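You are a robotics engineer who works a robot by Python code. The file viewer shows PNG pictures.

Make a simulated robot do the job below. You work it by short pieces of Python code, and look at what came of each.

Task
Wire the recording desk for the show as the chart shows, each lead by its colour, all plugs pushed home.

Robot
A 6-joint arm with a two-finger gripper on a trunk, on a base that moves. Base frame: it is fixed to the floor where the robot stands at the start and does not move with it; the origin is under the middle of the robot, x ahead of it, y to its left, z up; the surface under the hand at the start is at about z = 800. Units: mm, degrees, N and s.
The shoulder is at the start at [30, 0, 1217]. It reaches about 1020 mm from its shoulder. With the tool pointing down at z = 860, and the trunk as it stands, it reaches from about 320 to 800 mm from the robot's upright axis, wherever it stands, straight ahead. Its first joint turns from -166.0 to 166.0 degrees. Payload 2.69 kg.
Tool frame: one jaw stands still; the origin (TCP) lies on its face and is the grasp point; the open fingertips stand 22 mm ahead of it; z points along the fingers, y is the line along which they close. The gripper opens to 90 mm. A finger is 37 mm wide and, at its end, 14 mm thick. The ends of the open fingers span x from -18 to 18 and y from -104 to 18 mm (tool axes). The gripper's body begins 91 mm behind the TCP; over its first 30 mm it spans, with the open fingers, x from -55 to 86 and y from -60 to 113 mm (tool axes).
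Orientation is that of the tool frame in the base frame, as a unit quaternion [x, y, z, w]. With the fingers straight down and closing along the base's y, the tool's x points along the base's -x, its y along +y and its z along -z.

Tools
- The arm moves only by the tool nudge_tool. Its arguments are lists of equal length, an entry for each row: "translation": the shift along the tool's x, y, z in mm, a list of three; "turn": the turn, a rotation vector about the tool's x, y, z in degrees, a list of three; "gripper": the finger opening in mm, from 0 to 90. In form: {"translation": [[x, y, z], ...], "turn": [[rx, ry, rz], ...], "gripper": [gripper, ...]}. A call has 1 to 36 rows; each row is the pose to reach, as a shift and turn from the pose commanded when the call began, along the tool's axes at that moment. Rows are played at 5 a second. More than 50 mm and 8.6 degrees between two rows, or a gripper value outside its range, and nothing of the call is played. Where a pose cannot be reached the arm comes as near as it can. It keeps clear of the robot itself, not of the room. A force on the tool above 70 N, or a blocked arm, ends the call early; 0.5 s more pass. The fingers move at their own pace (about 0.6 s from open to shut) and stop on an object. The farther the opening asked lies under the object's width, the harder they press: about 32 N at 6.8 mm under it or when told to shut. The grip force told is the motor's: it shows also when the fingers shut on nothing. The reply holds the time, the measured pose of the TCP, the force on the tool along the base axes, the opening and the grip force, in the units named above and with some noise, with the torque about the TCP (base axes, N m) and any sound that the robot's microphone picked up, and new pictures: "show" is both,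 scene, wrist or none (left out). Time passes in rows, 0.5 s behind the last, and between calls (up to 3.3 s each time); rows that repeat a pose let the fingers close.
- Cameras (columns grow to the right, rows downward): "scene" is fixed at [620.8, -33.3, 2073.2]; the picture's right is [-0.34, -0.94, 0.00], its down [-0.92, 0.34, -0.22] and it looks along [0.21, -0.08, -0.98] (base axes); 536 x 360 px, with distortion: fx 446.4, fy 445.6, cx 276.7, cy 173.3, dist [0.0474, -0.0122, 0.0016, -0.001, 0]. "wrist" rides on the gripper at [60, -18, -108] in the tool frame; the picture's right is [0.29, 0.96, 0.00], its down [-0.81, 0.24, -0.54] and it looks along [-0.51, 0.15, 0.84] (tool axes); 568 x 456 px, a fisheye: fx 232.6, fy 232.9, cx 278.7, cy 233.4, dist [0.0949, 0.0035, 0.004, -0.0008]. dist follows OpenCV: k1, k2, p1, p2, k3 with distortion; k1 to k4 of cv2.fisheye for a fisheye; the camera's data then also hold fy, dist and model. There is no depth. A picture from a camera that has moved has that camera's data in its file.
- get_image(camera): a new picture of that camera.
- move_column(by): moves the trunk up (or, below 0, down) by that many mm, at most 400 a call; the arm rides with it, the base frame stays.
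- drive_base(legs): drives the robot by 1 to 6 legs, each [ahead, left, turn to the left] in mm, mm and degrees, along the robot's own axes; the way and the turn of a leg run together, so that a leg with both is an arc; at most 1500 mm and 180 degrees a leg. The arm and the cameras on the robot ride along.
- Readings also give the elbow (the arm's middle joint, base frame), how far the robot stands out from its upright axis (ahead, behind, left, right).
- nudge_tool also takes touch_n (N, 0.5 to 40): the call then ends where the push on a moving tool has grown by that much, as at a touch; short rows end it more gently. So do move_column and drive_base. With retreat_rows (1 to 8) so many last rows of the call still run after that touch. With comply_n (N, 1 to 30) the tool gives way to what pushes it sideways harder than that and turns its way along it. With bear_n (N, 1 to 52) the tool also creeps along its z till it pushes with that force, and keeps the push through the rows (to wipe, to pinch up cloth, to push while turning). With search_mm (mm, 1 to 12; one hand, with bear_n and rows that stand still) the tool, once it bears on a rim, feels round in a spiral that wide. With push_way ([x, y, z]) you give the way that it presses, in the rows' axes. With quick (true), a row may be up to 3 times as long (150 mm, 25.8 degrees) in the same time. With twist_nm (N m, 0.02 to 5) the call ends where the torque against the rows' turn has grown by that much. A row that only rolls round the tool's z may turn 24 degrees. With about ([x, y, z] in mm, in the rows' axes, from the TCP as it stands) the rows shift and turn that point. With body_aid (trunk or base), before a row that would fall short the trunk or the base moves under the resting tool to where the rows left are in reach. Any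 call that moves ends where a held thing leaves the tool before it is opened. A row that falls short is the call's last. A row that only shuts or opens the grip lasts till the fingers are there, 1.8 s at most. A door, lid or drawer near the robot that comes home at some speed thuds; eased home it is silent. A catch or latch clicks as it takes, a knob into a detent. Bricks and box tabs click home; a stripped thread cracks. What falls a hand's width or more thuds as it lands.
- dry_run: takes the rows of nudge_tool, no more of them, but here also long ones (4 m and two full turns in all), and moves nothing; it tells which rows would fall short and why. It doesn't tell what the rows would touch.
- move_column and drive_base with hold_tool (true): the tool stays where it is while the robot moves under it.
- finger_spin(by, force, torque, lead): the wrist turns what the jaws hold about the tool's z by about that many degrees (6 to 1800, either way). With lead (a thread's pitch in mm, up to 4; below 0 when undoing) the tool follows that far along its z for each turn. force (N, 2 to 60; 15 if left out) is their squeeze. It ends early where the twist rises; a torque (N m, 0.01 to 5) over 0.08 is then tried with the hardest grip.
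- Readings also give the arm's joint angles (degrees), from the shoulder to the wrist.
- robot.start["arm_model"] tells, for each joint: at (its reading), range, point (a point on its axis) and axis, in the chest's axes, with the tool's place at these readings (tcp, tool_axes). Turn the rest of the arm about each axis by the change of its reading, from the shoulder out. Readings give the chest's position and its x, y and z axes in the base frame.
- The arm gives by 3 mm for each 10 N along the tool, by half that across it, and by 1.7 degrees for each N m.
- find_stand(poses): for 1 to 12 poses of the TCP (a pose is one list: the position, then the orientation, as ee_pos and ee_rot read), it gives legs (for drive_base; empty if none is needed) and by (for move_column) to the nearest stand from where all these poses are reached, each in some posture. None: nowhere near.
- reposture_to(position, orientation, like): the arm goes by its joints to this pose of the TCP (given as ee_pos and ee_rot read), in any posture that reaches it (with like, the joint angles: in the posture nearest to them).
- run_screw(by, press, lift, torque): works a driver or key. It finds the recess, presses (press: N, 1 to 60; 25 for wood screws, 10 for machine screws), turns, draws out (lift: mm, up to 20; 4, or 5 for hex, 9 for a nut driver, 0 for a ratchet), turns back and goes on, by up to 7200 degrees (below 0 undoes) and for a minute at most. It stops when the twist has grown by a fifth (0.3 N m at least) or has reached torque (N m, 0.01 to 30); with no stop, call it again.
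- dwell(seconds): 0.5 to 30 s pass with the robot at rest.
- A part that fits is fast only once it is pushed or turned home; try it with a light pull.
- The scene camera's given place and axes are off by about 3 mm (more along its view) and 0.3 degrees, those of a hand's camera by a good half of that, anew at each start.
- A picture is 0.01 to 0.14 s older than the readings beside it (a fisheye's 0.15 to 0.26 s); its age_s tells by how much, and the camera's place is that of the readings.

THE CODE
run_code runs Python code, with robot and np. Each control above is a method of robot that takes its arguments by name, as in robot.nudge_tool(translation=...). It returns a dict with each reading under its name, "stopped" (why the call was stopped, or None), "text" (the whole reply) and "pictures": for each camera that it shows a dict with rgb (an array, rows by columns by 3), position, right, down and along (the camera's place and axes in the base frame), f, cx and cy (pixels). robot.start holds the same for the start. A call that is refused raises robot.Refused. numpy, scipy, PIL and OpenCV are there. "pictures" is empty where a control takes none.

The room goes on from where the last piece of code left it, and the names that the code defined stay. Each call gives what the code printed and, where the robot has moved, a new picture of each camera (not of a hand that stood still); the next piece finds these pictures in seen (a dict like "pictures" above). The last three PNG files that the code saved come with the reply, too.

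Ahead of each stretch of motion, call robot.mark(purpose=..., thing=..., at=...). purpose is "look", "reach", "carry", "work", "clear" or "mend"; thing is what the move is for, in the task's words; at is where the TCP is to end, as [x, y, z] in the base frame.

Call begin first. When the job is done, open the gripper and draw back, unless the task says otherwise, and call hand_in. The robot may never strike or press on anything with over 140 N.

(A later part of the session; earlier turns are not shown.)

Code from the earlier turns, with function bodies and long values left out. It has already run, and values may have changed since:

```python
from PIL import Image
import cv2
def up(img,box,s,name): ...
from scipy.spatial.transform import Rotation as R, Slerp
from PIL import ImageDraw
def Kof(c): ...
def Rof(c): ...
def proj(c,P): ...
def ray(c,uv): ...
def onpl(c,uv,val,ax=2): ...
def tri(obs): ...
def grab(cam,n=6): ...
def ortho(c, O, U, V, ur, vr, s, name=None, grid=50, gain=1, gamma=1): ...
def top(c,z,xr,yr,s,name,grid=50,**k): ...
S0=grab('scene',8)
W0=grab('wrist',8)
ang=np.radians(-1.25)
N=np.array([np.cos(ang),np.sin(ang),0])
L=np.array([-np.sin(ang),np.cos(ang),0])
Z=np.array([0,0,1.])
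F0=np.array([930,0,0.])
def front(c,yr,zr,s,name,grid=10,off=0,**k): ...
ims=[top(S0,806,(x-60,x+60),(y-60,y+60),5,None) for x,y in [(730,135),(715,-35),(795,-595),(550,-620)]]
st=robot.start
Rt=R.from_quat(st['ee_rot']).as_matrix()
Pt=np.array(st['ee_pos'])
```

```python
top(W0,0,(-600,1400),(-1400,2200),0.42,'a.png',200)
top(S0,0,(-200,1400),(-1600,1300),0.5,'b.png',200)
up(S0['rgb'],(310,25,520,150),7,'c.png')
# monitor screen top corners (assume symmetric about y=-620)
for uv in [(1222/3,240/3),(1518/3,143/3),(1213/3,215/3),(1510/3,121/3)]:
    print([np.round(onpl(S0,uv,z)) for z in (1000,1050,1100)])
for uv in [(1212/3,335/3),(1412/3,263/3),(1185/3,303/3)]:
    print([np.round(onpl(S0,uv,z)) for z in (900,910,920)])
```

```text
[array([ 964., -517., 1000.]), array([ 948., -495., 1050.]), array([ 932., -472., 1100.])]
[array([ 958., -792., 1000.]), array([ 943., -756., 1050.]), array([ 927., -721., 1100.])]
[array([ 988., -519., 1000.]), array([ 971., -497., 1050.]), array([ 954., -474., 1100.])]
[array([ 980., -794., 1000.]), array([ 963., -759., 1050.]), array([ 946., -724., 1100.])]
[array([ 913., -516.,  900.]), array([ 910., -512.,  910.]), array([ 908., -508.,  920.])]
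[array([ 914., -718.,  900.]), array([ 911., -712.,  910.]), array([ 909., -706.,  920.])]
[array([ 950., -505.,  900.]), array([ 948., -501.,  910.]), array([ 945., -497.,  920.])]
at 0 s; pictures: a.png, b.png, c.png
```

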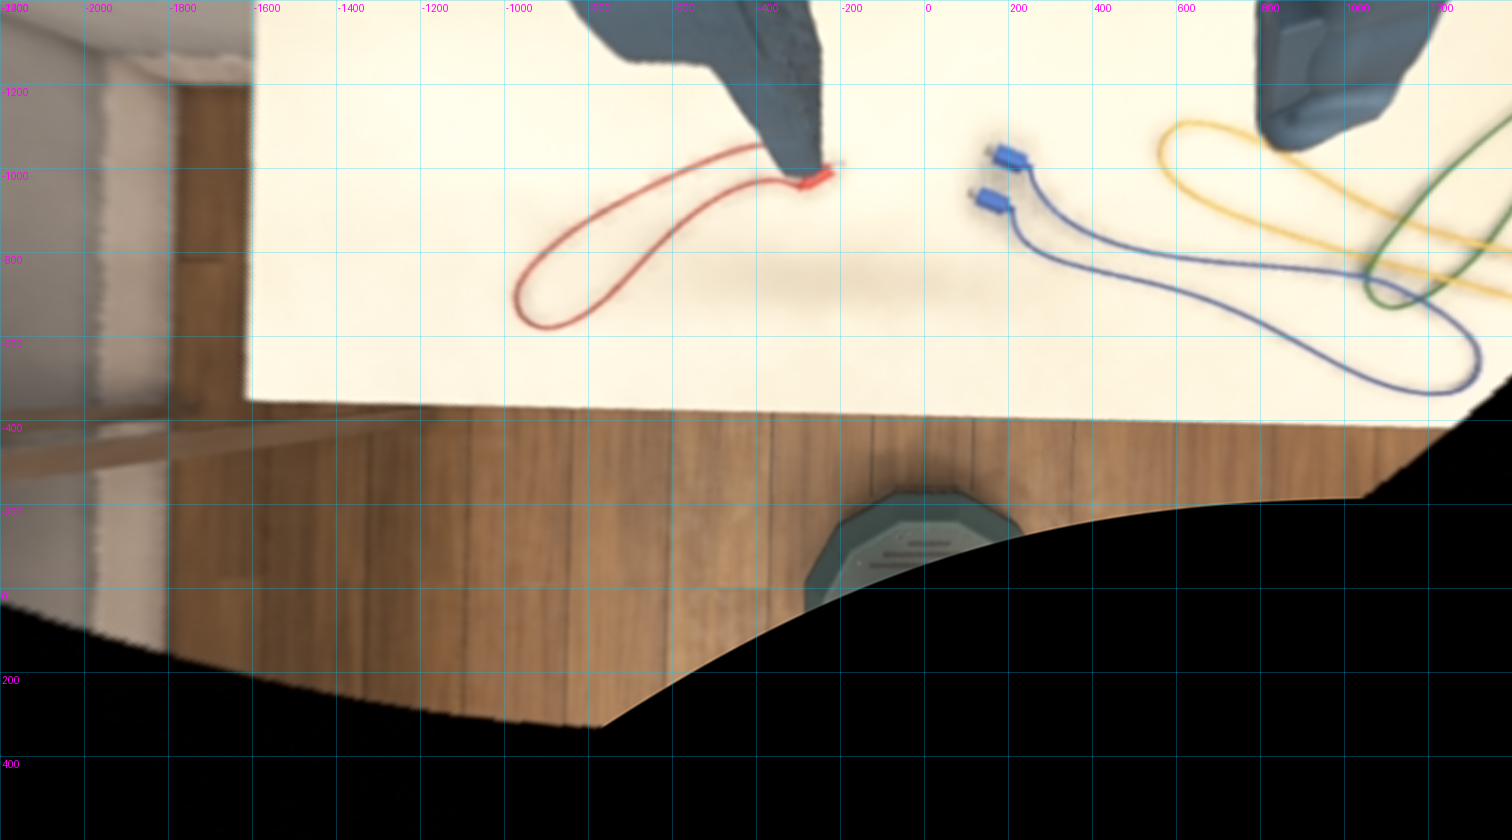

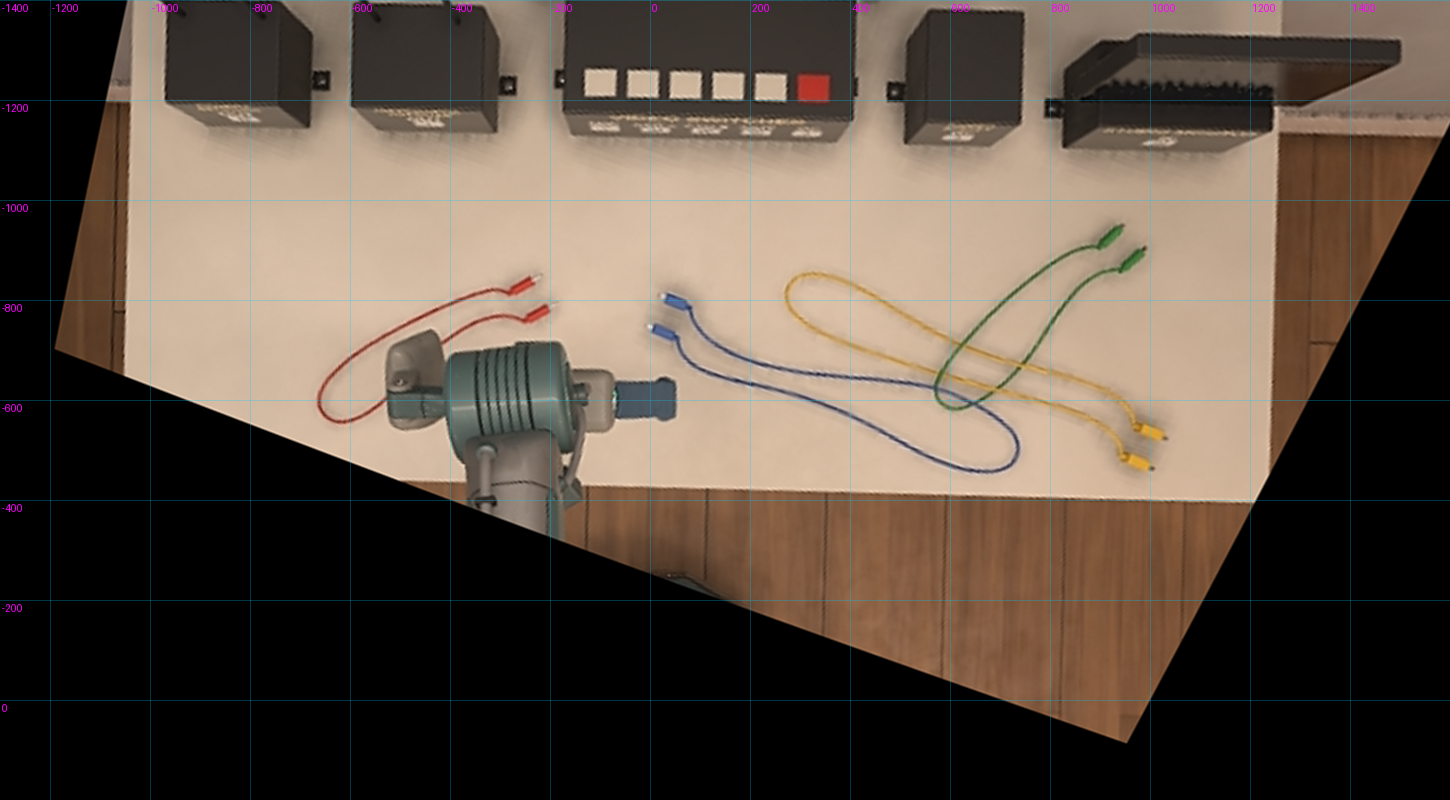

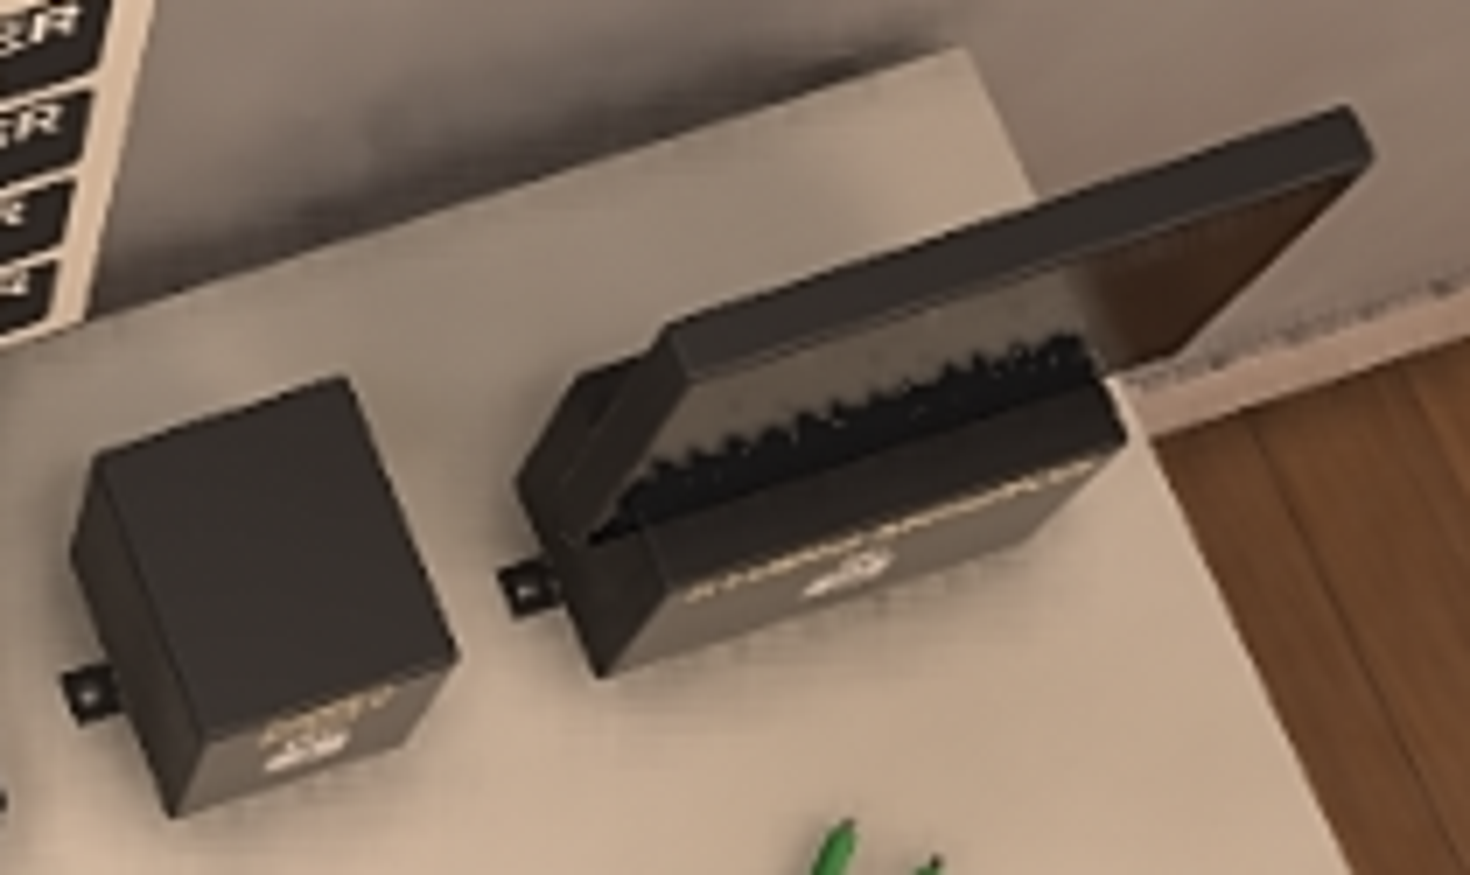

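```python
import time
last=robot.start; LOG=[]
def ori(psi,th=0,roll=0):
    # psi: plug heading, th: lean of fingers toward the heading, roll about heading
    base=R.from_matrix(np.diag([-1.,1,-1]))
    return R.from_euler('z',psi,degrees=True)*R.from_euler('x',roll,degrees=True)*R.from_euler('y',-th,degrees=True)*base
def angs(q):
    M=(R.from_quat(q) if not isinstance(q,R) else q)*R.from_matrix(np.diag([-1.,1,-1]))
    a=M.as_euler('ZXY',degrees=True); return np.round([a[0],-a[2],a[1]],2)
def rep(r):
    global last
    last=r; LOG.append(r)
    print('t',r['time'],'pos',r['ee_pos'],'psi/th/roll',angs(r['ee_rot']),'F',r['wrist_force'],'T',r['ft_torque'],'open',r['opening'],'gf',r['grip_force'],'stop',r['stopped'])
    known=('time','ee_pos','ee_rot','wrist_force','ft_torque','opening','grip_force','joint angles','elbow','trunk travel','robot x','stands out','chest ')
    for l in r['text'].split('\n'):
        if not l.startswith(known): print('   |',l)
    return r
def pose(): return np.array(last['ee_pos'],float),R.from_quat(last['ee_rot'])
def plan(wps,step=40,astep=7.5,blend=30,start=None,g0=None):
    # wps: list of (pos,rot,grip); gives absolute rows on a rounded, eased path
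    p0,r0=start or pose()
    P=[p0]+[np.array(w[0],float) for w in wps]; Q=[r0]+[w[1] for w in wps]; G=[GRIP if g0 is None else g0]+[w[2] for w in wps]
    cost=[max(np.linalg.norm(P[i+1]-P[i])/step,np.degrees((Q[i].inv()*Q[i+1]).magnitude())/astep,0.3) for i in range(len(wps))]
    T=np.r_[0,np.cumsum(cost)]; sl=Slerp(T,R.concatenate(Q)); P=np.array(P)
    n=int(np.ceil(T[-1]+1.2)); 
    w=np.ones(n); w[0]=0.5; w[-1]=0.35
    if n>3: w[-2]=0.8
    while T[-1]/w.sum()>1.0: w=np.r_[w[:1],1,w[1:]]
    ts=np.cumsum(w)/w.sum()*T[-1]; ts[-1]=T[-1]
    rows=[]
    for t in ts:
        h=min(blend/step,t,T[-1]-t); tt=np.clip(np.linspace(t-h,t+h,9),0,T[-1])
        p=np.array([np.interp(tt,T,P[:,k]).mean() for k in range(3)])
        rows.append((p,sl(tt).mean(),float(np.interp(t,T,G))))
    return rows
def rel(rows,start=None):
    p0,r0=start or pose()
    return dict(translation=[r0.inv().apply(p-p0).tolist() for p,q,g in rows],turn=[(r0.inv()*q).as_rotvec(degrees=True).tolist() for p,q,g in rows],gripper=[g for p,q,g in rows])
GRIP=90.
def play(rows,start=None,**k):
    global GRIP
    r=robot.nudge_tool(**rel(rows,start),**k); GRIP=rows[-1][2]; return rep(r)
def go(wps,step=40,astep=7.5,blend=30,**k): return play(plan(wps,step,astep,blend),**k)
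def dry(wps,**k):
    rows=plan(wps,**k); print(len(rows),'rows:',robot.dry_run(**rel(rows))['text'])
robot.mark(purpose='reach',thing='yellow lead, first plug',at=[560,-622,880])
r=rep(robot.drive_base(legs=[[182,-333,0]])); print(r['robot x, y, heading'],r['chest position'])
W1=grab('wrist',6); S1=grab('scene',6)
up(W1['rgb'][::-1,::-1],(0,0,568,456),2.6,'a.png')
front(W1,(-720,-100),(780,920),2.8,'b.png')
dry([([560,-622,885],ori(-111.6,5),50)])
```

```text
t 2.8 pos [789.5, -266.1, 1173.3] psi/th/roll [-0.   -0.11  0.  ] F [-0.9, 0.3, 0.7] T [-0.04, -0.02, 0.01] open 89.9 gf 0.1 stop None
[183.6, -335.3, -0.1] [184.3, -332.6, 1215.4]
17 rows: every row is in reach
at 3 s; pictures: scene, wrist, a.png, b.png
```

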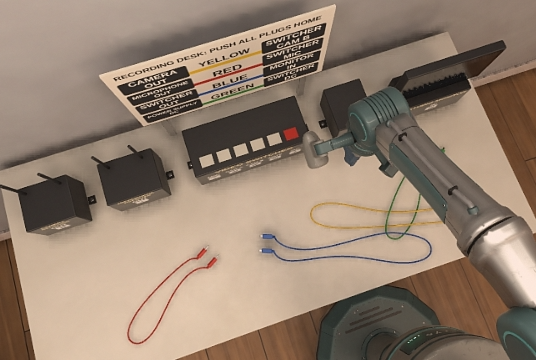

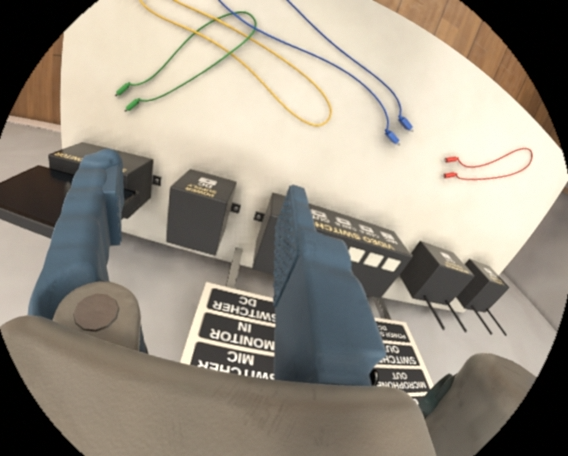

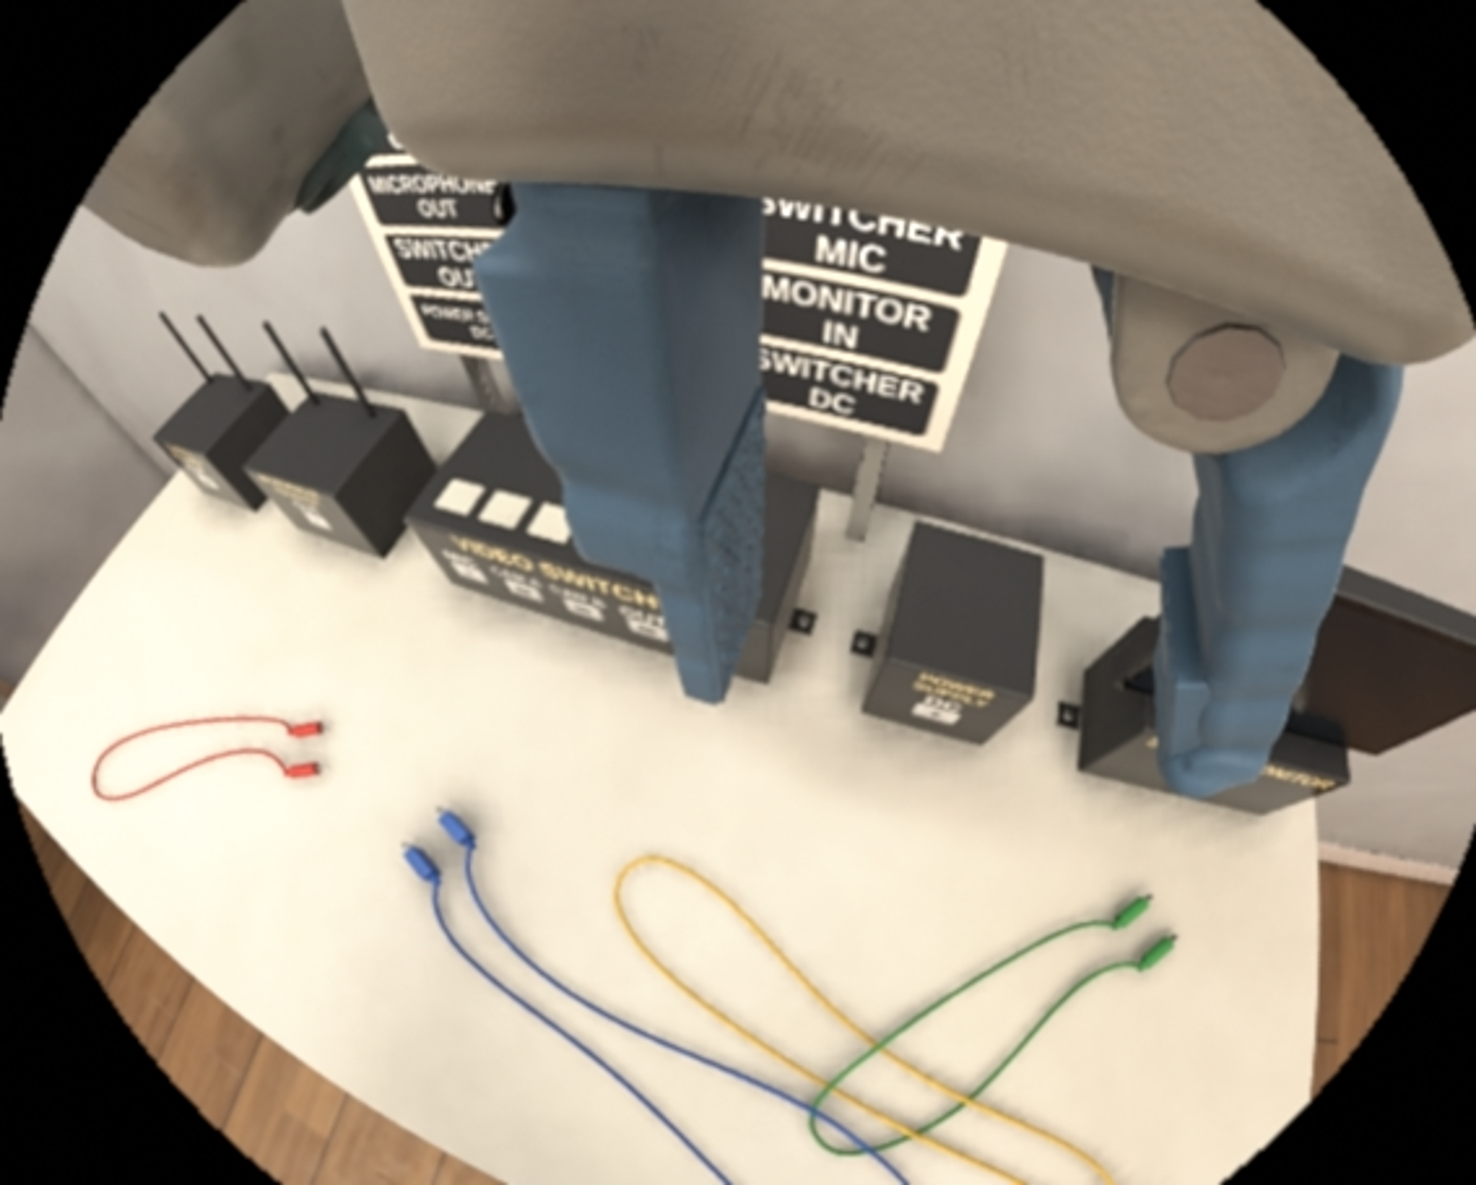

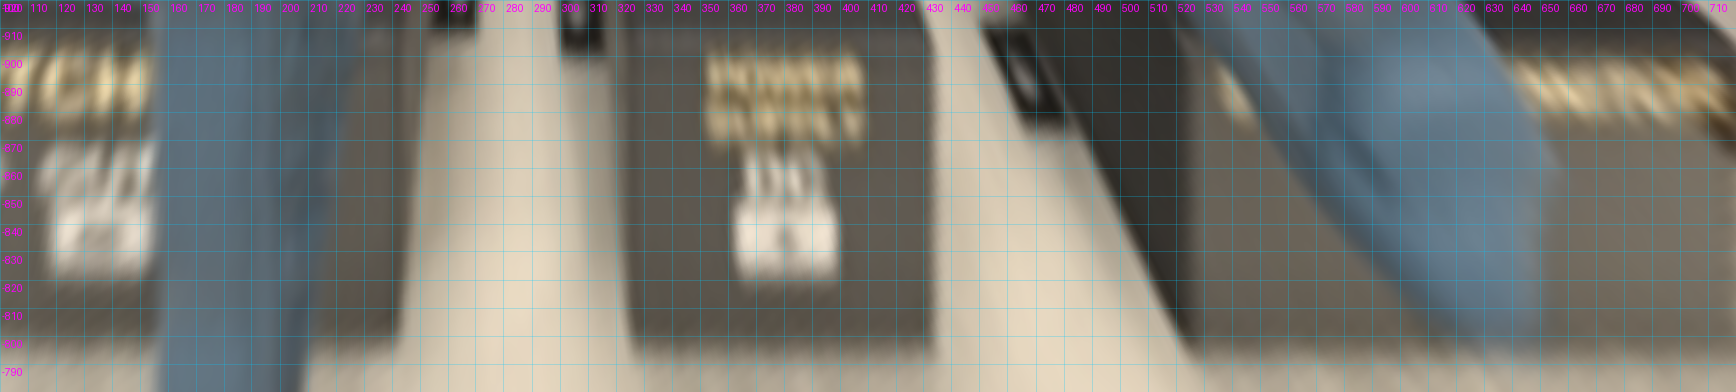

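```python
go([([562,-632,868],ori(-111.6,5),45)])
W2=grab('wrist',8)
up(W2['rgb'][::-1,::-1],(0,0,568,456),2.6,'a.png')
top(W2,810,(500,610),(-680,-560),11,'b.png',10)
```

```text
t 7.3 pos [559.6, -632.3, 869.1] psi/th/roll [-111.53    4.99    0.21] F [0.6, 0.5, -0.5] T [0.04, -0.01, -0.02] open 45.5 gf 0.0 stop None
   | joints allow a turn about the tool's z of: [80.0, -270.0]
at 7 s; pictures: scene, wrist, a.png, b.png
```

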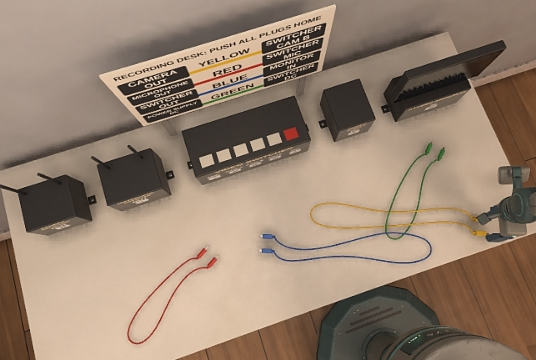

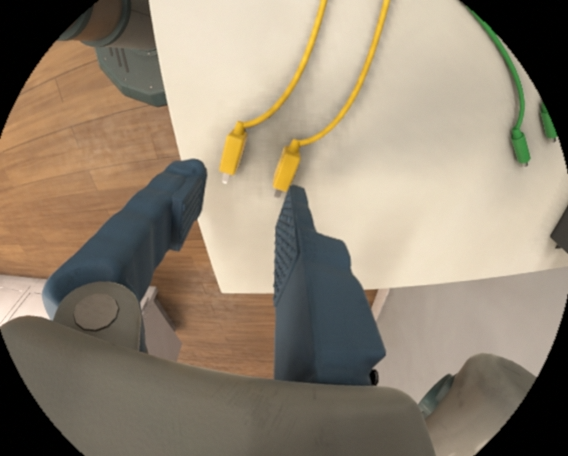

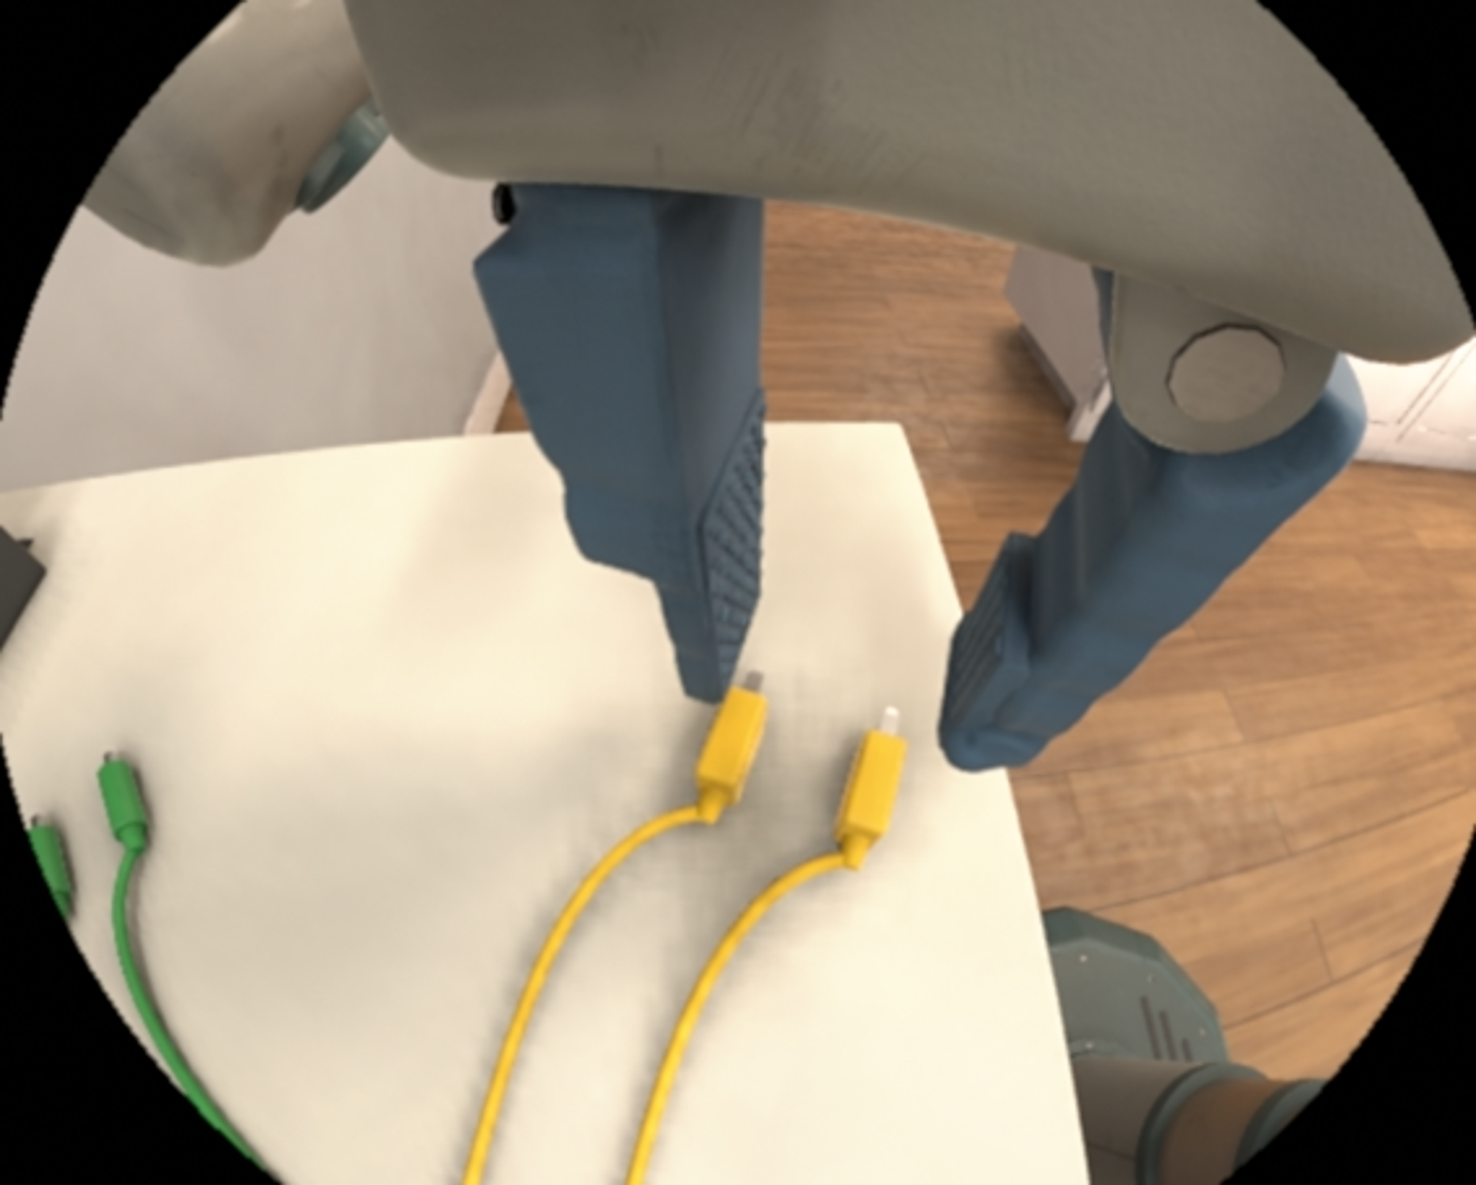

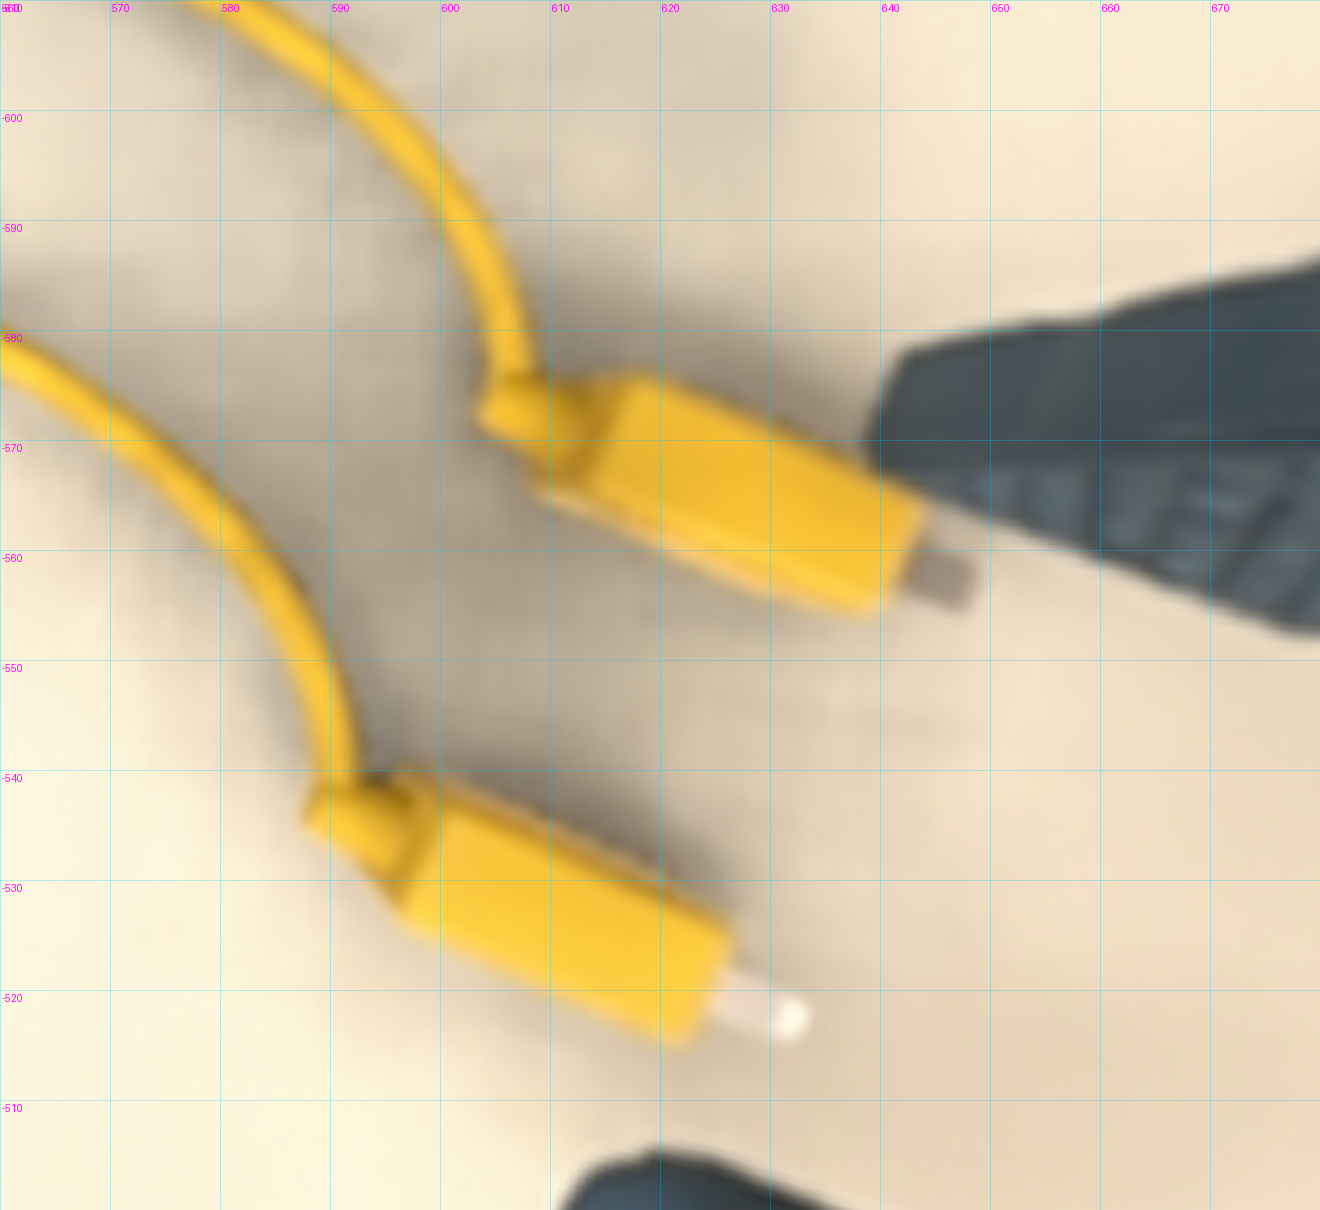

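```python
def virt(c,P,half,s,name,upv=(0,0,1),grid=0,**k):
    d=np.array(P,float)-c['position'];d/=np.linalg.norm(d)
    U=np.cross(d,upv);U/=np.linalg.norm(U);V=np.cross(d,U)
    return ortho(c,P,U,V,(-half[0],half[0]),(-half[1],half[1]),s,name,grid,**k)
virt(W2,[546,-618,808],(42,32),18,'a.png')
a=virt(W1,[712,-35,808],(45,35),10,None);b=virt(W0,[712,-35,808],(45,35),10,None)
Image.fromarray(np.hstack([a,b])).save('b.png')
virt(W2,[797,-590,806],(50,35),14,'c.png')
```

```text
at 7 s; pictures: a.png, b.png, c.png
```

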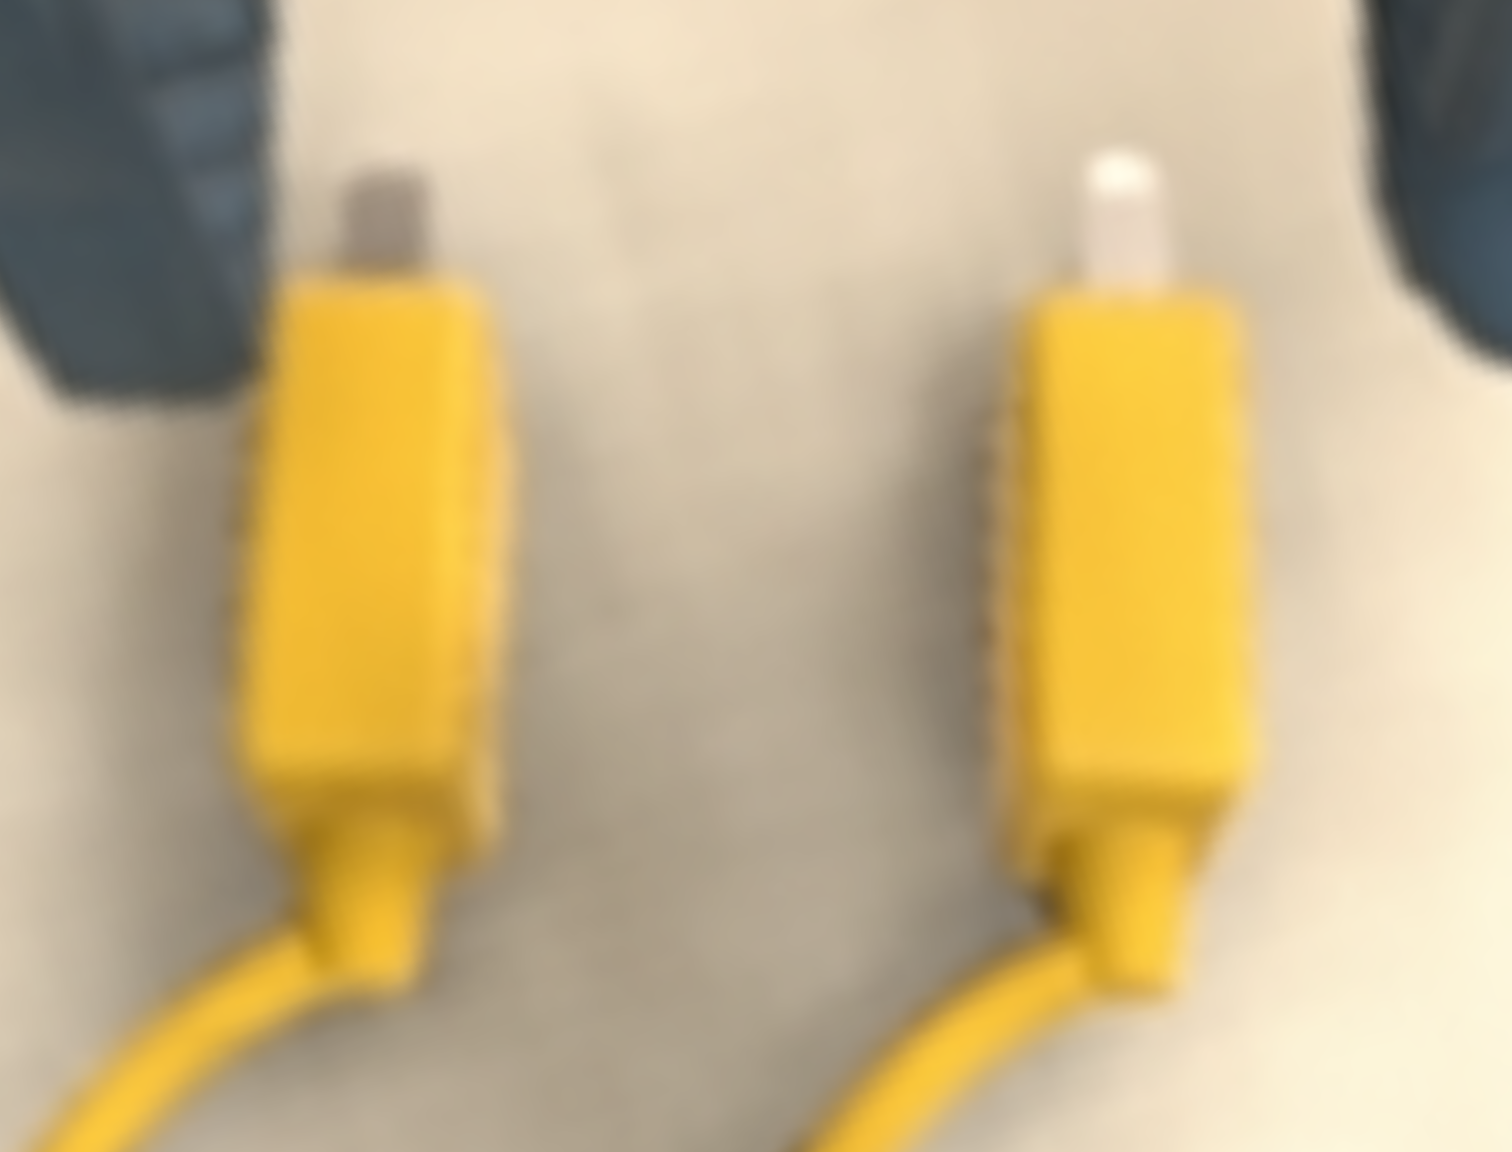

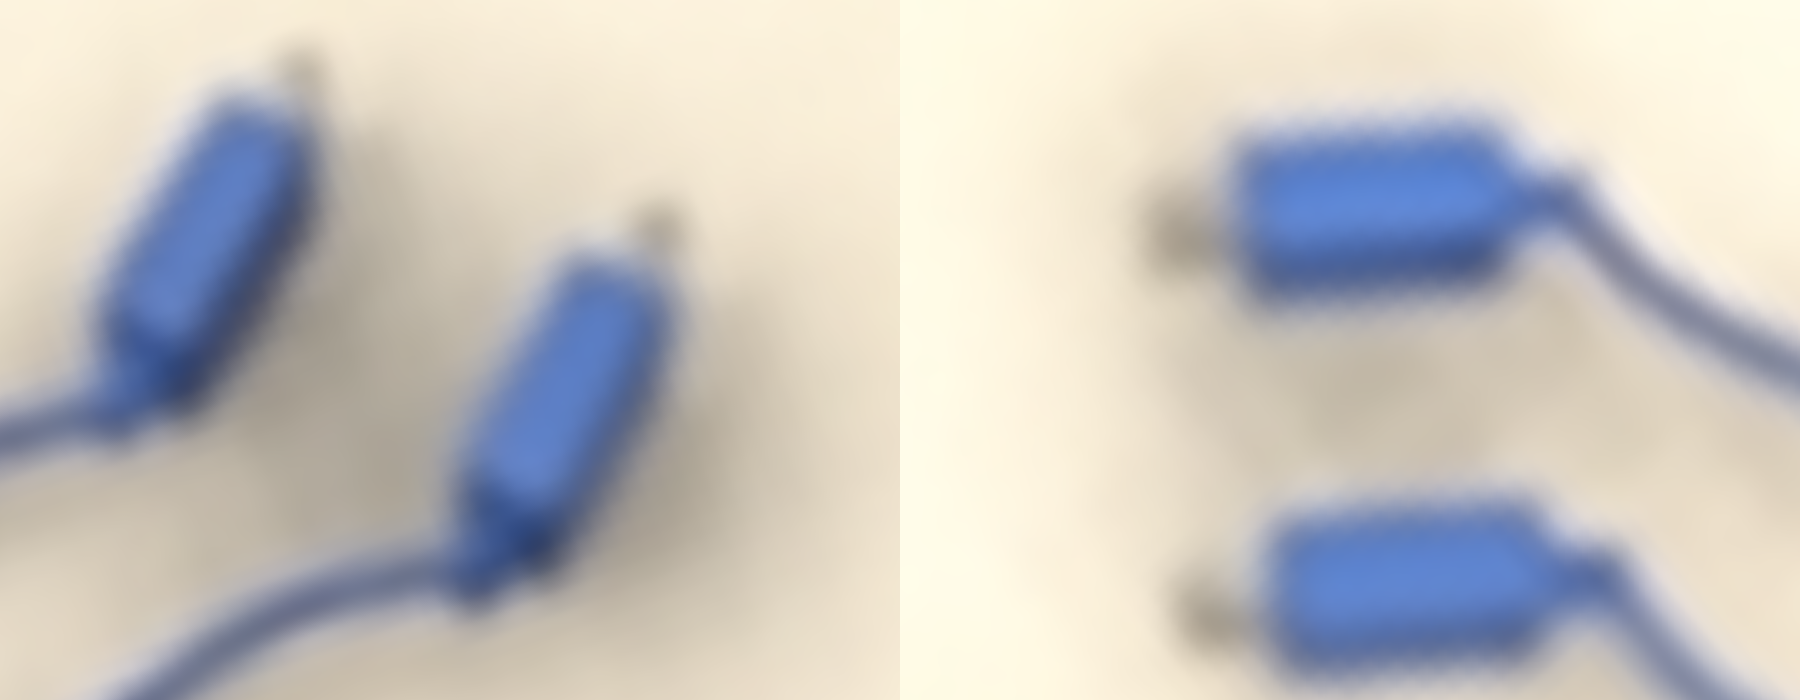

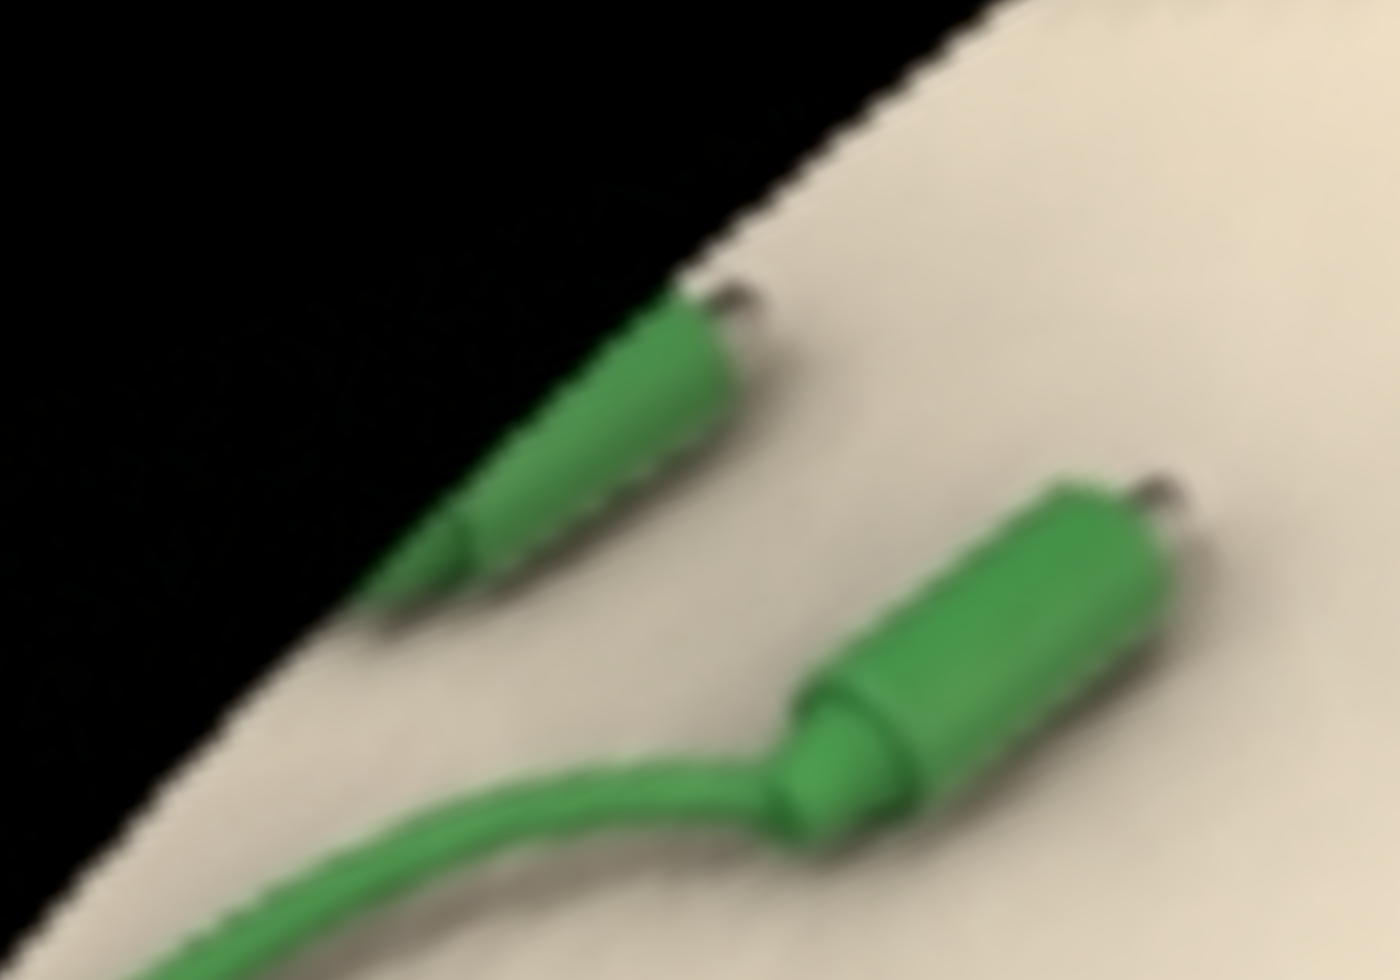

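```python
CT_p=np.array([60.2,-18.5,-108.5]); CT_R=Rof(W0)@Rt
def toolcam(c):
    t=dict(c); t['position']=CT_p; t['right'],t['down'],t['along']=CT_R; return t
p,q=pose(); print(q.inv().apply(W2['position']-p), Rof(W2)@q.as_matrix())
p1,q1=np.array(LOG[0]['ee_pos']),R.from_quat(LOG[0]['ee_rot']); print(q1.inv().apply(W1['position']-p1), Rof(W1)@q1.as_matrix())
ortho(toolcam(W1),[17,0,0],[0,1,0],[0,0,1],(-120,40),(-110,45),7,'a.png',10,gain=1.3)
ortho(toolcam(W2),[17,0,0],[0,1,0],[0,0,1],(-120,40),(-110,45),7,'b.png',10,gain=1.3)
print(last['text'])
```

```text
[  59.42022278  -16.19737426 -109.34629483] [[ 0.28831627  0.95748317  0.00217094]
 [-0.80987807  0.24507477 -0.53294749]
 [-0.51083331  0.15189529  0.84612959]]
[  58.72028278  -18.1        -110.08277972] [[ 2.86498827e-01  9.58000000e-01  8.72998827e-04]
 [-8.09130981e-01  2.42500000e-01 -5.35319331e-01]
 [-5.13090376e-01  1.52600000e-01  8.44675510e-01]]
time: 7.3
ee_pos: [559.6, -632.3, 869.1]
ee_rot: [0.826, 0.562, -0.035, 0.026]
wrist_force: [0.6, 0.5, -0.5]
ft_torque: [0.04, -0.01, -0.02]
opening: 45.5
grip_force: 0.0
joint angles: [38.1, 47.2, 0.0, 119.3, -21.6, 12.7, 94.2]
elbow: [464.6, -533.9, 1463.3]
joints allow a turn about the tool's z of: [80.0, -270.0]
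trunk travel left (down, up): [-286.0, 254.0]
robot x, y, heading: [183.5, -335.1, -0.0]
stands out: [505.0, 270.0, 270.0, 395.0]
chest position: [182.7, -334.4, 1216.2]
chest axes: [[1.0, -0.0025, -0.0025], [0.0025, 1.0, 0.0017], [0.0025, -0.0017, 1.0]]
at 7 s; pictures: a.png, b.png
```

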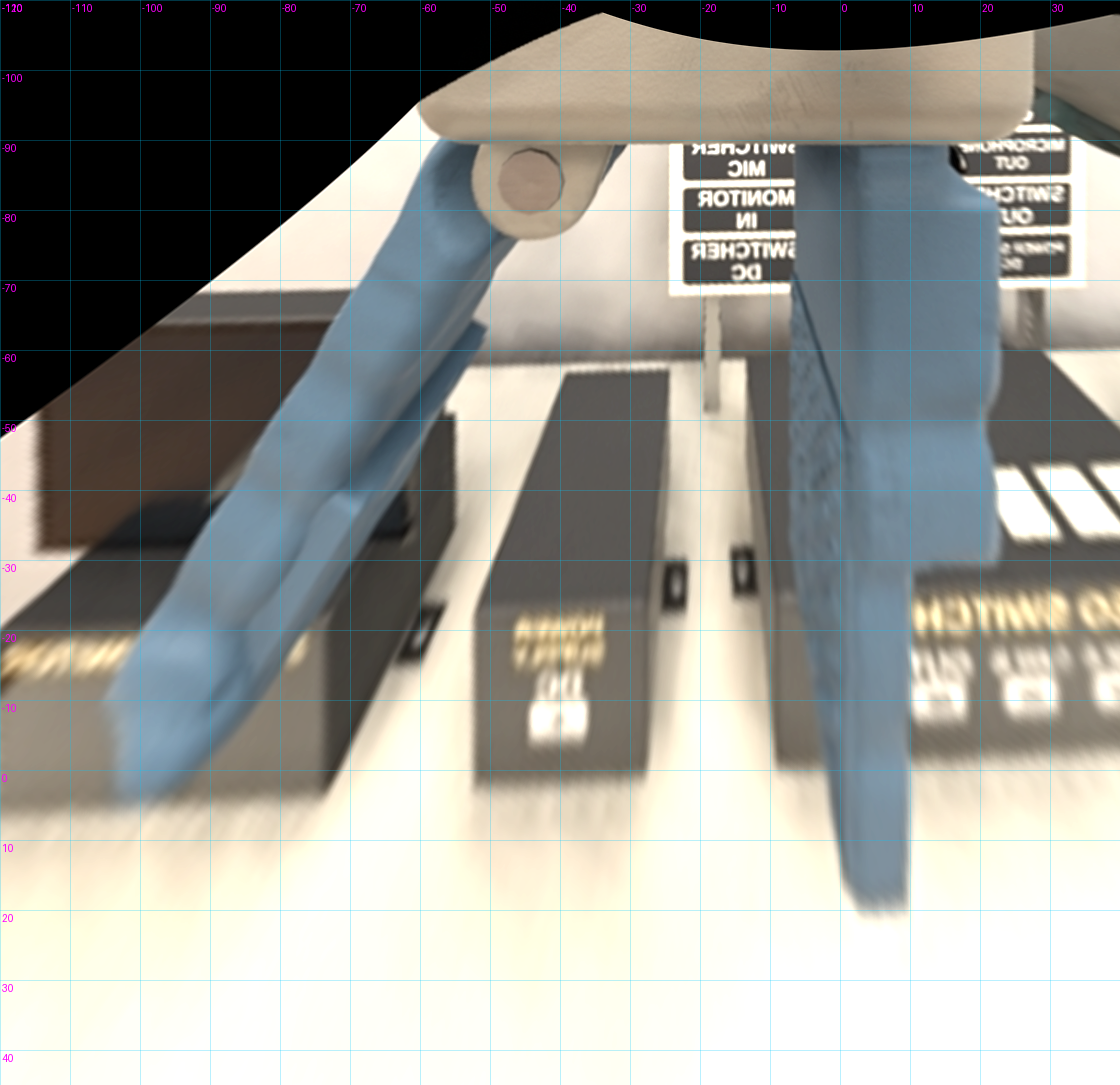

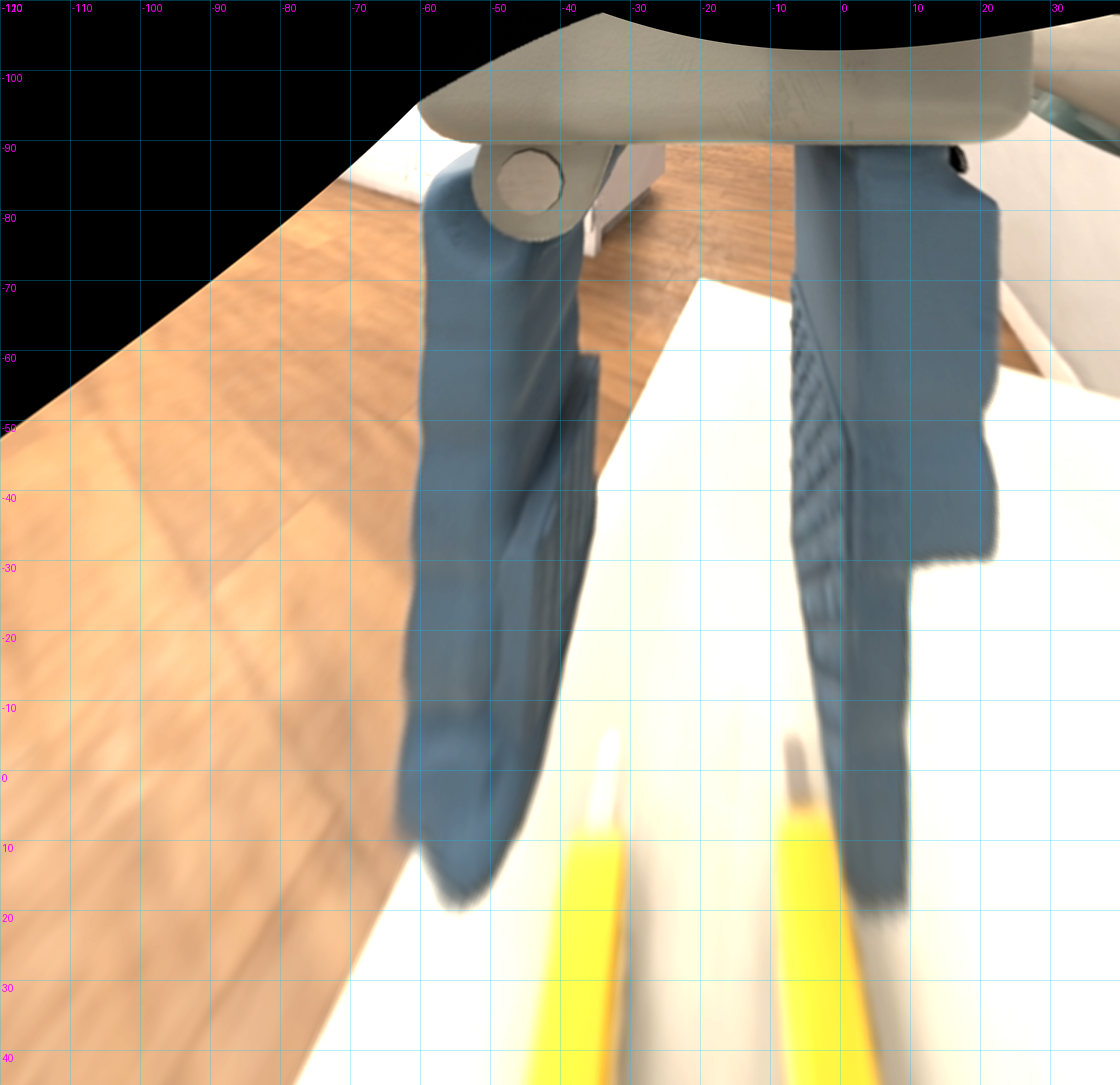

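```python
W2=grab('wrist',20)
def enh(im,lo=20,hi=150): return np.clip((im.astype(float)-lo)/(hi-lo)*255,0,255).astype(np.uint8)
up(enh(W2['rgb']),(120,140,340,320),7,'a.png')
up(enh(W1['rgb'],30,170),(50,135,160,260),9,'b.png')
up(seen['scene']['rgb'],(456,155,536,255),10,'c.png')
print(W2['position'],seen['wrist']['position'])
```

```text
[ 569.4 -562.3  972.8] [ 569.4 -562.3  972.8]
at 7 s; pictures: a.png, b.png, c.png
```

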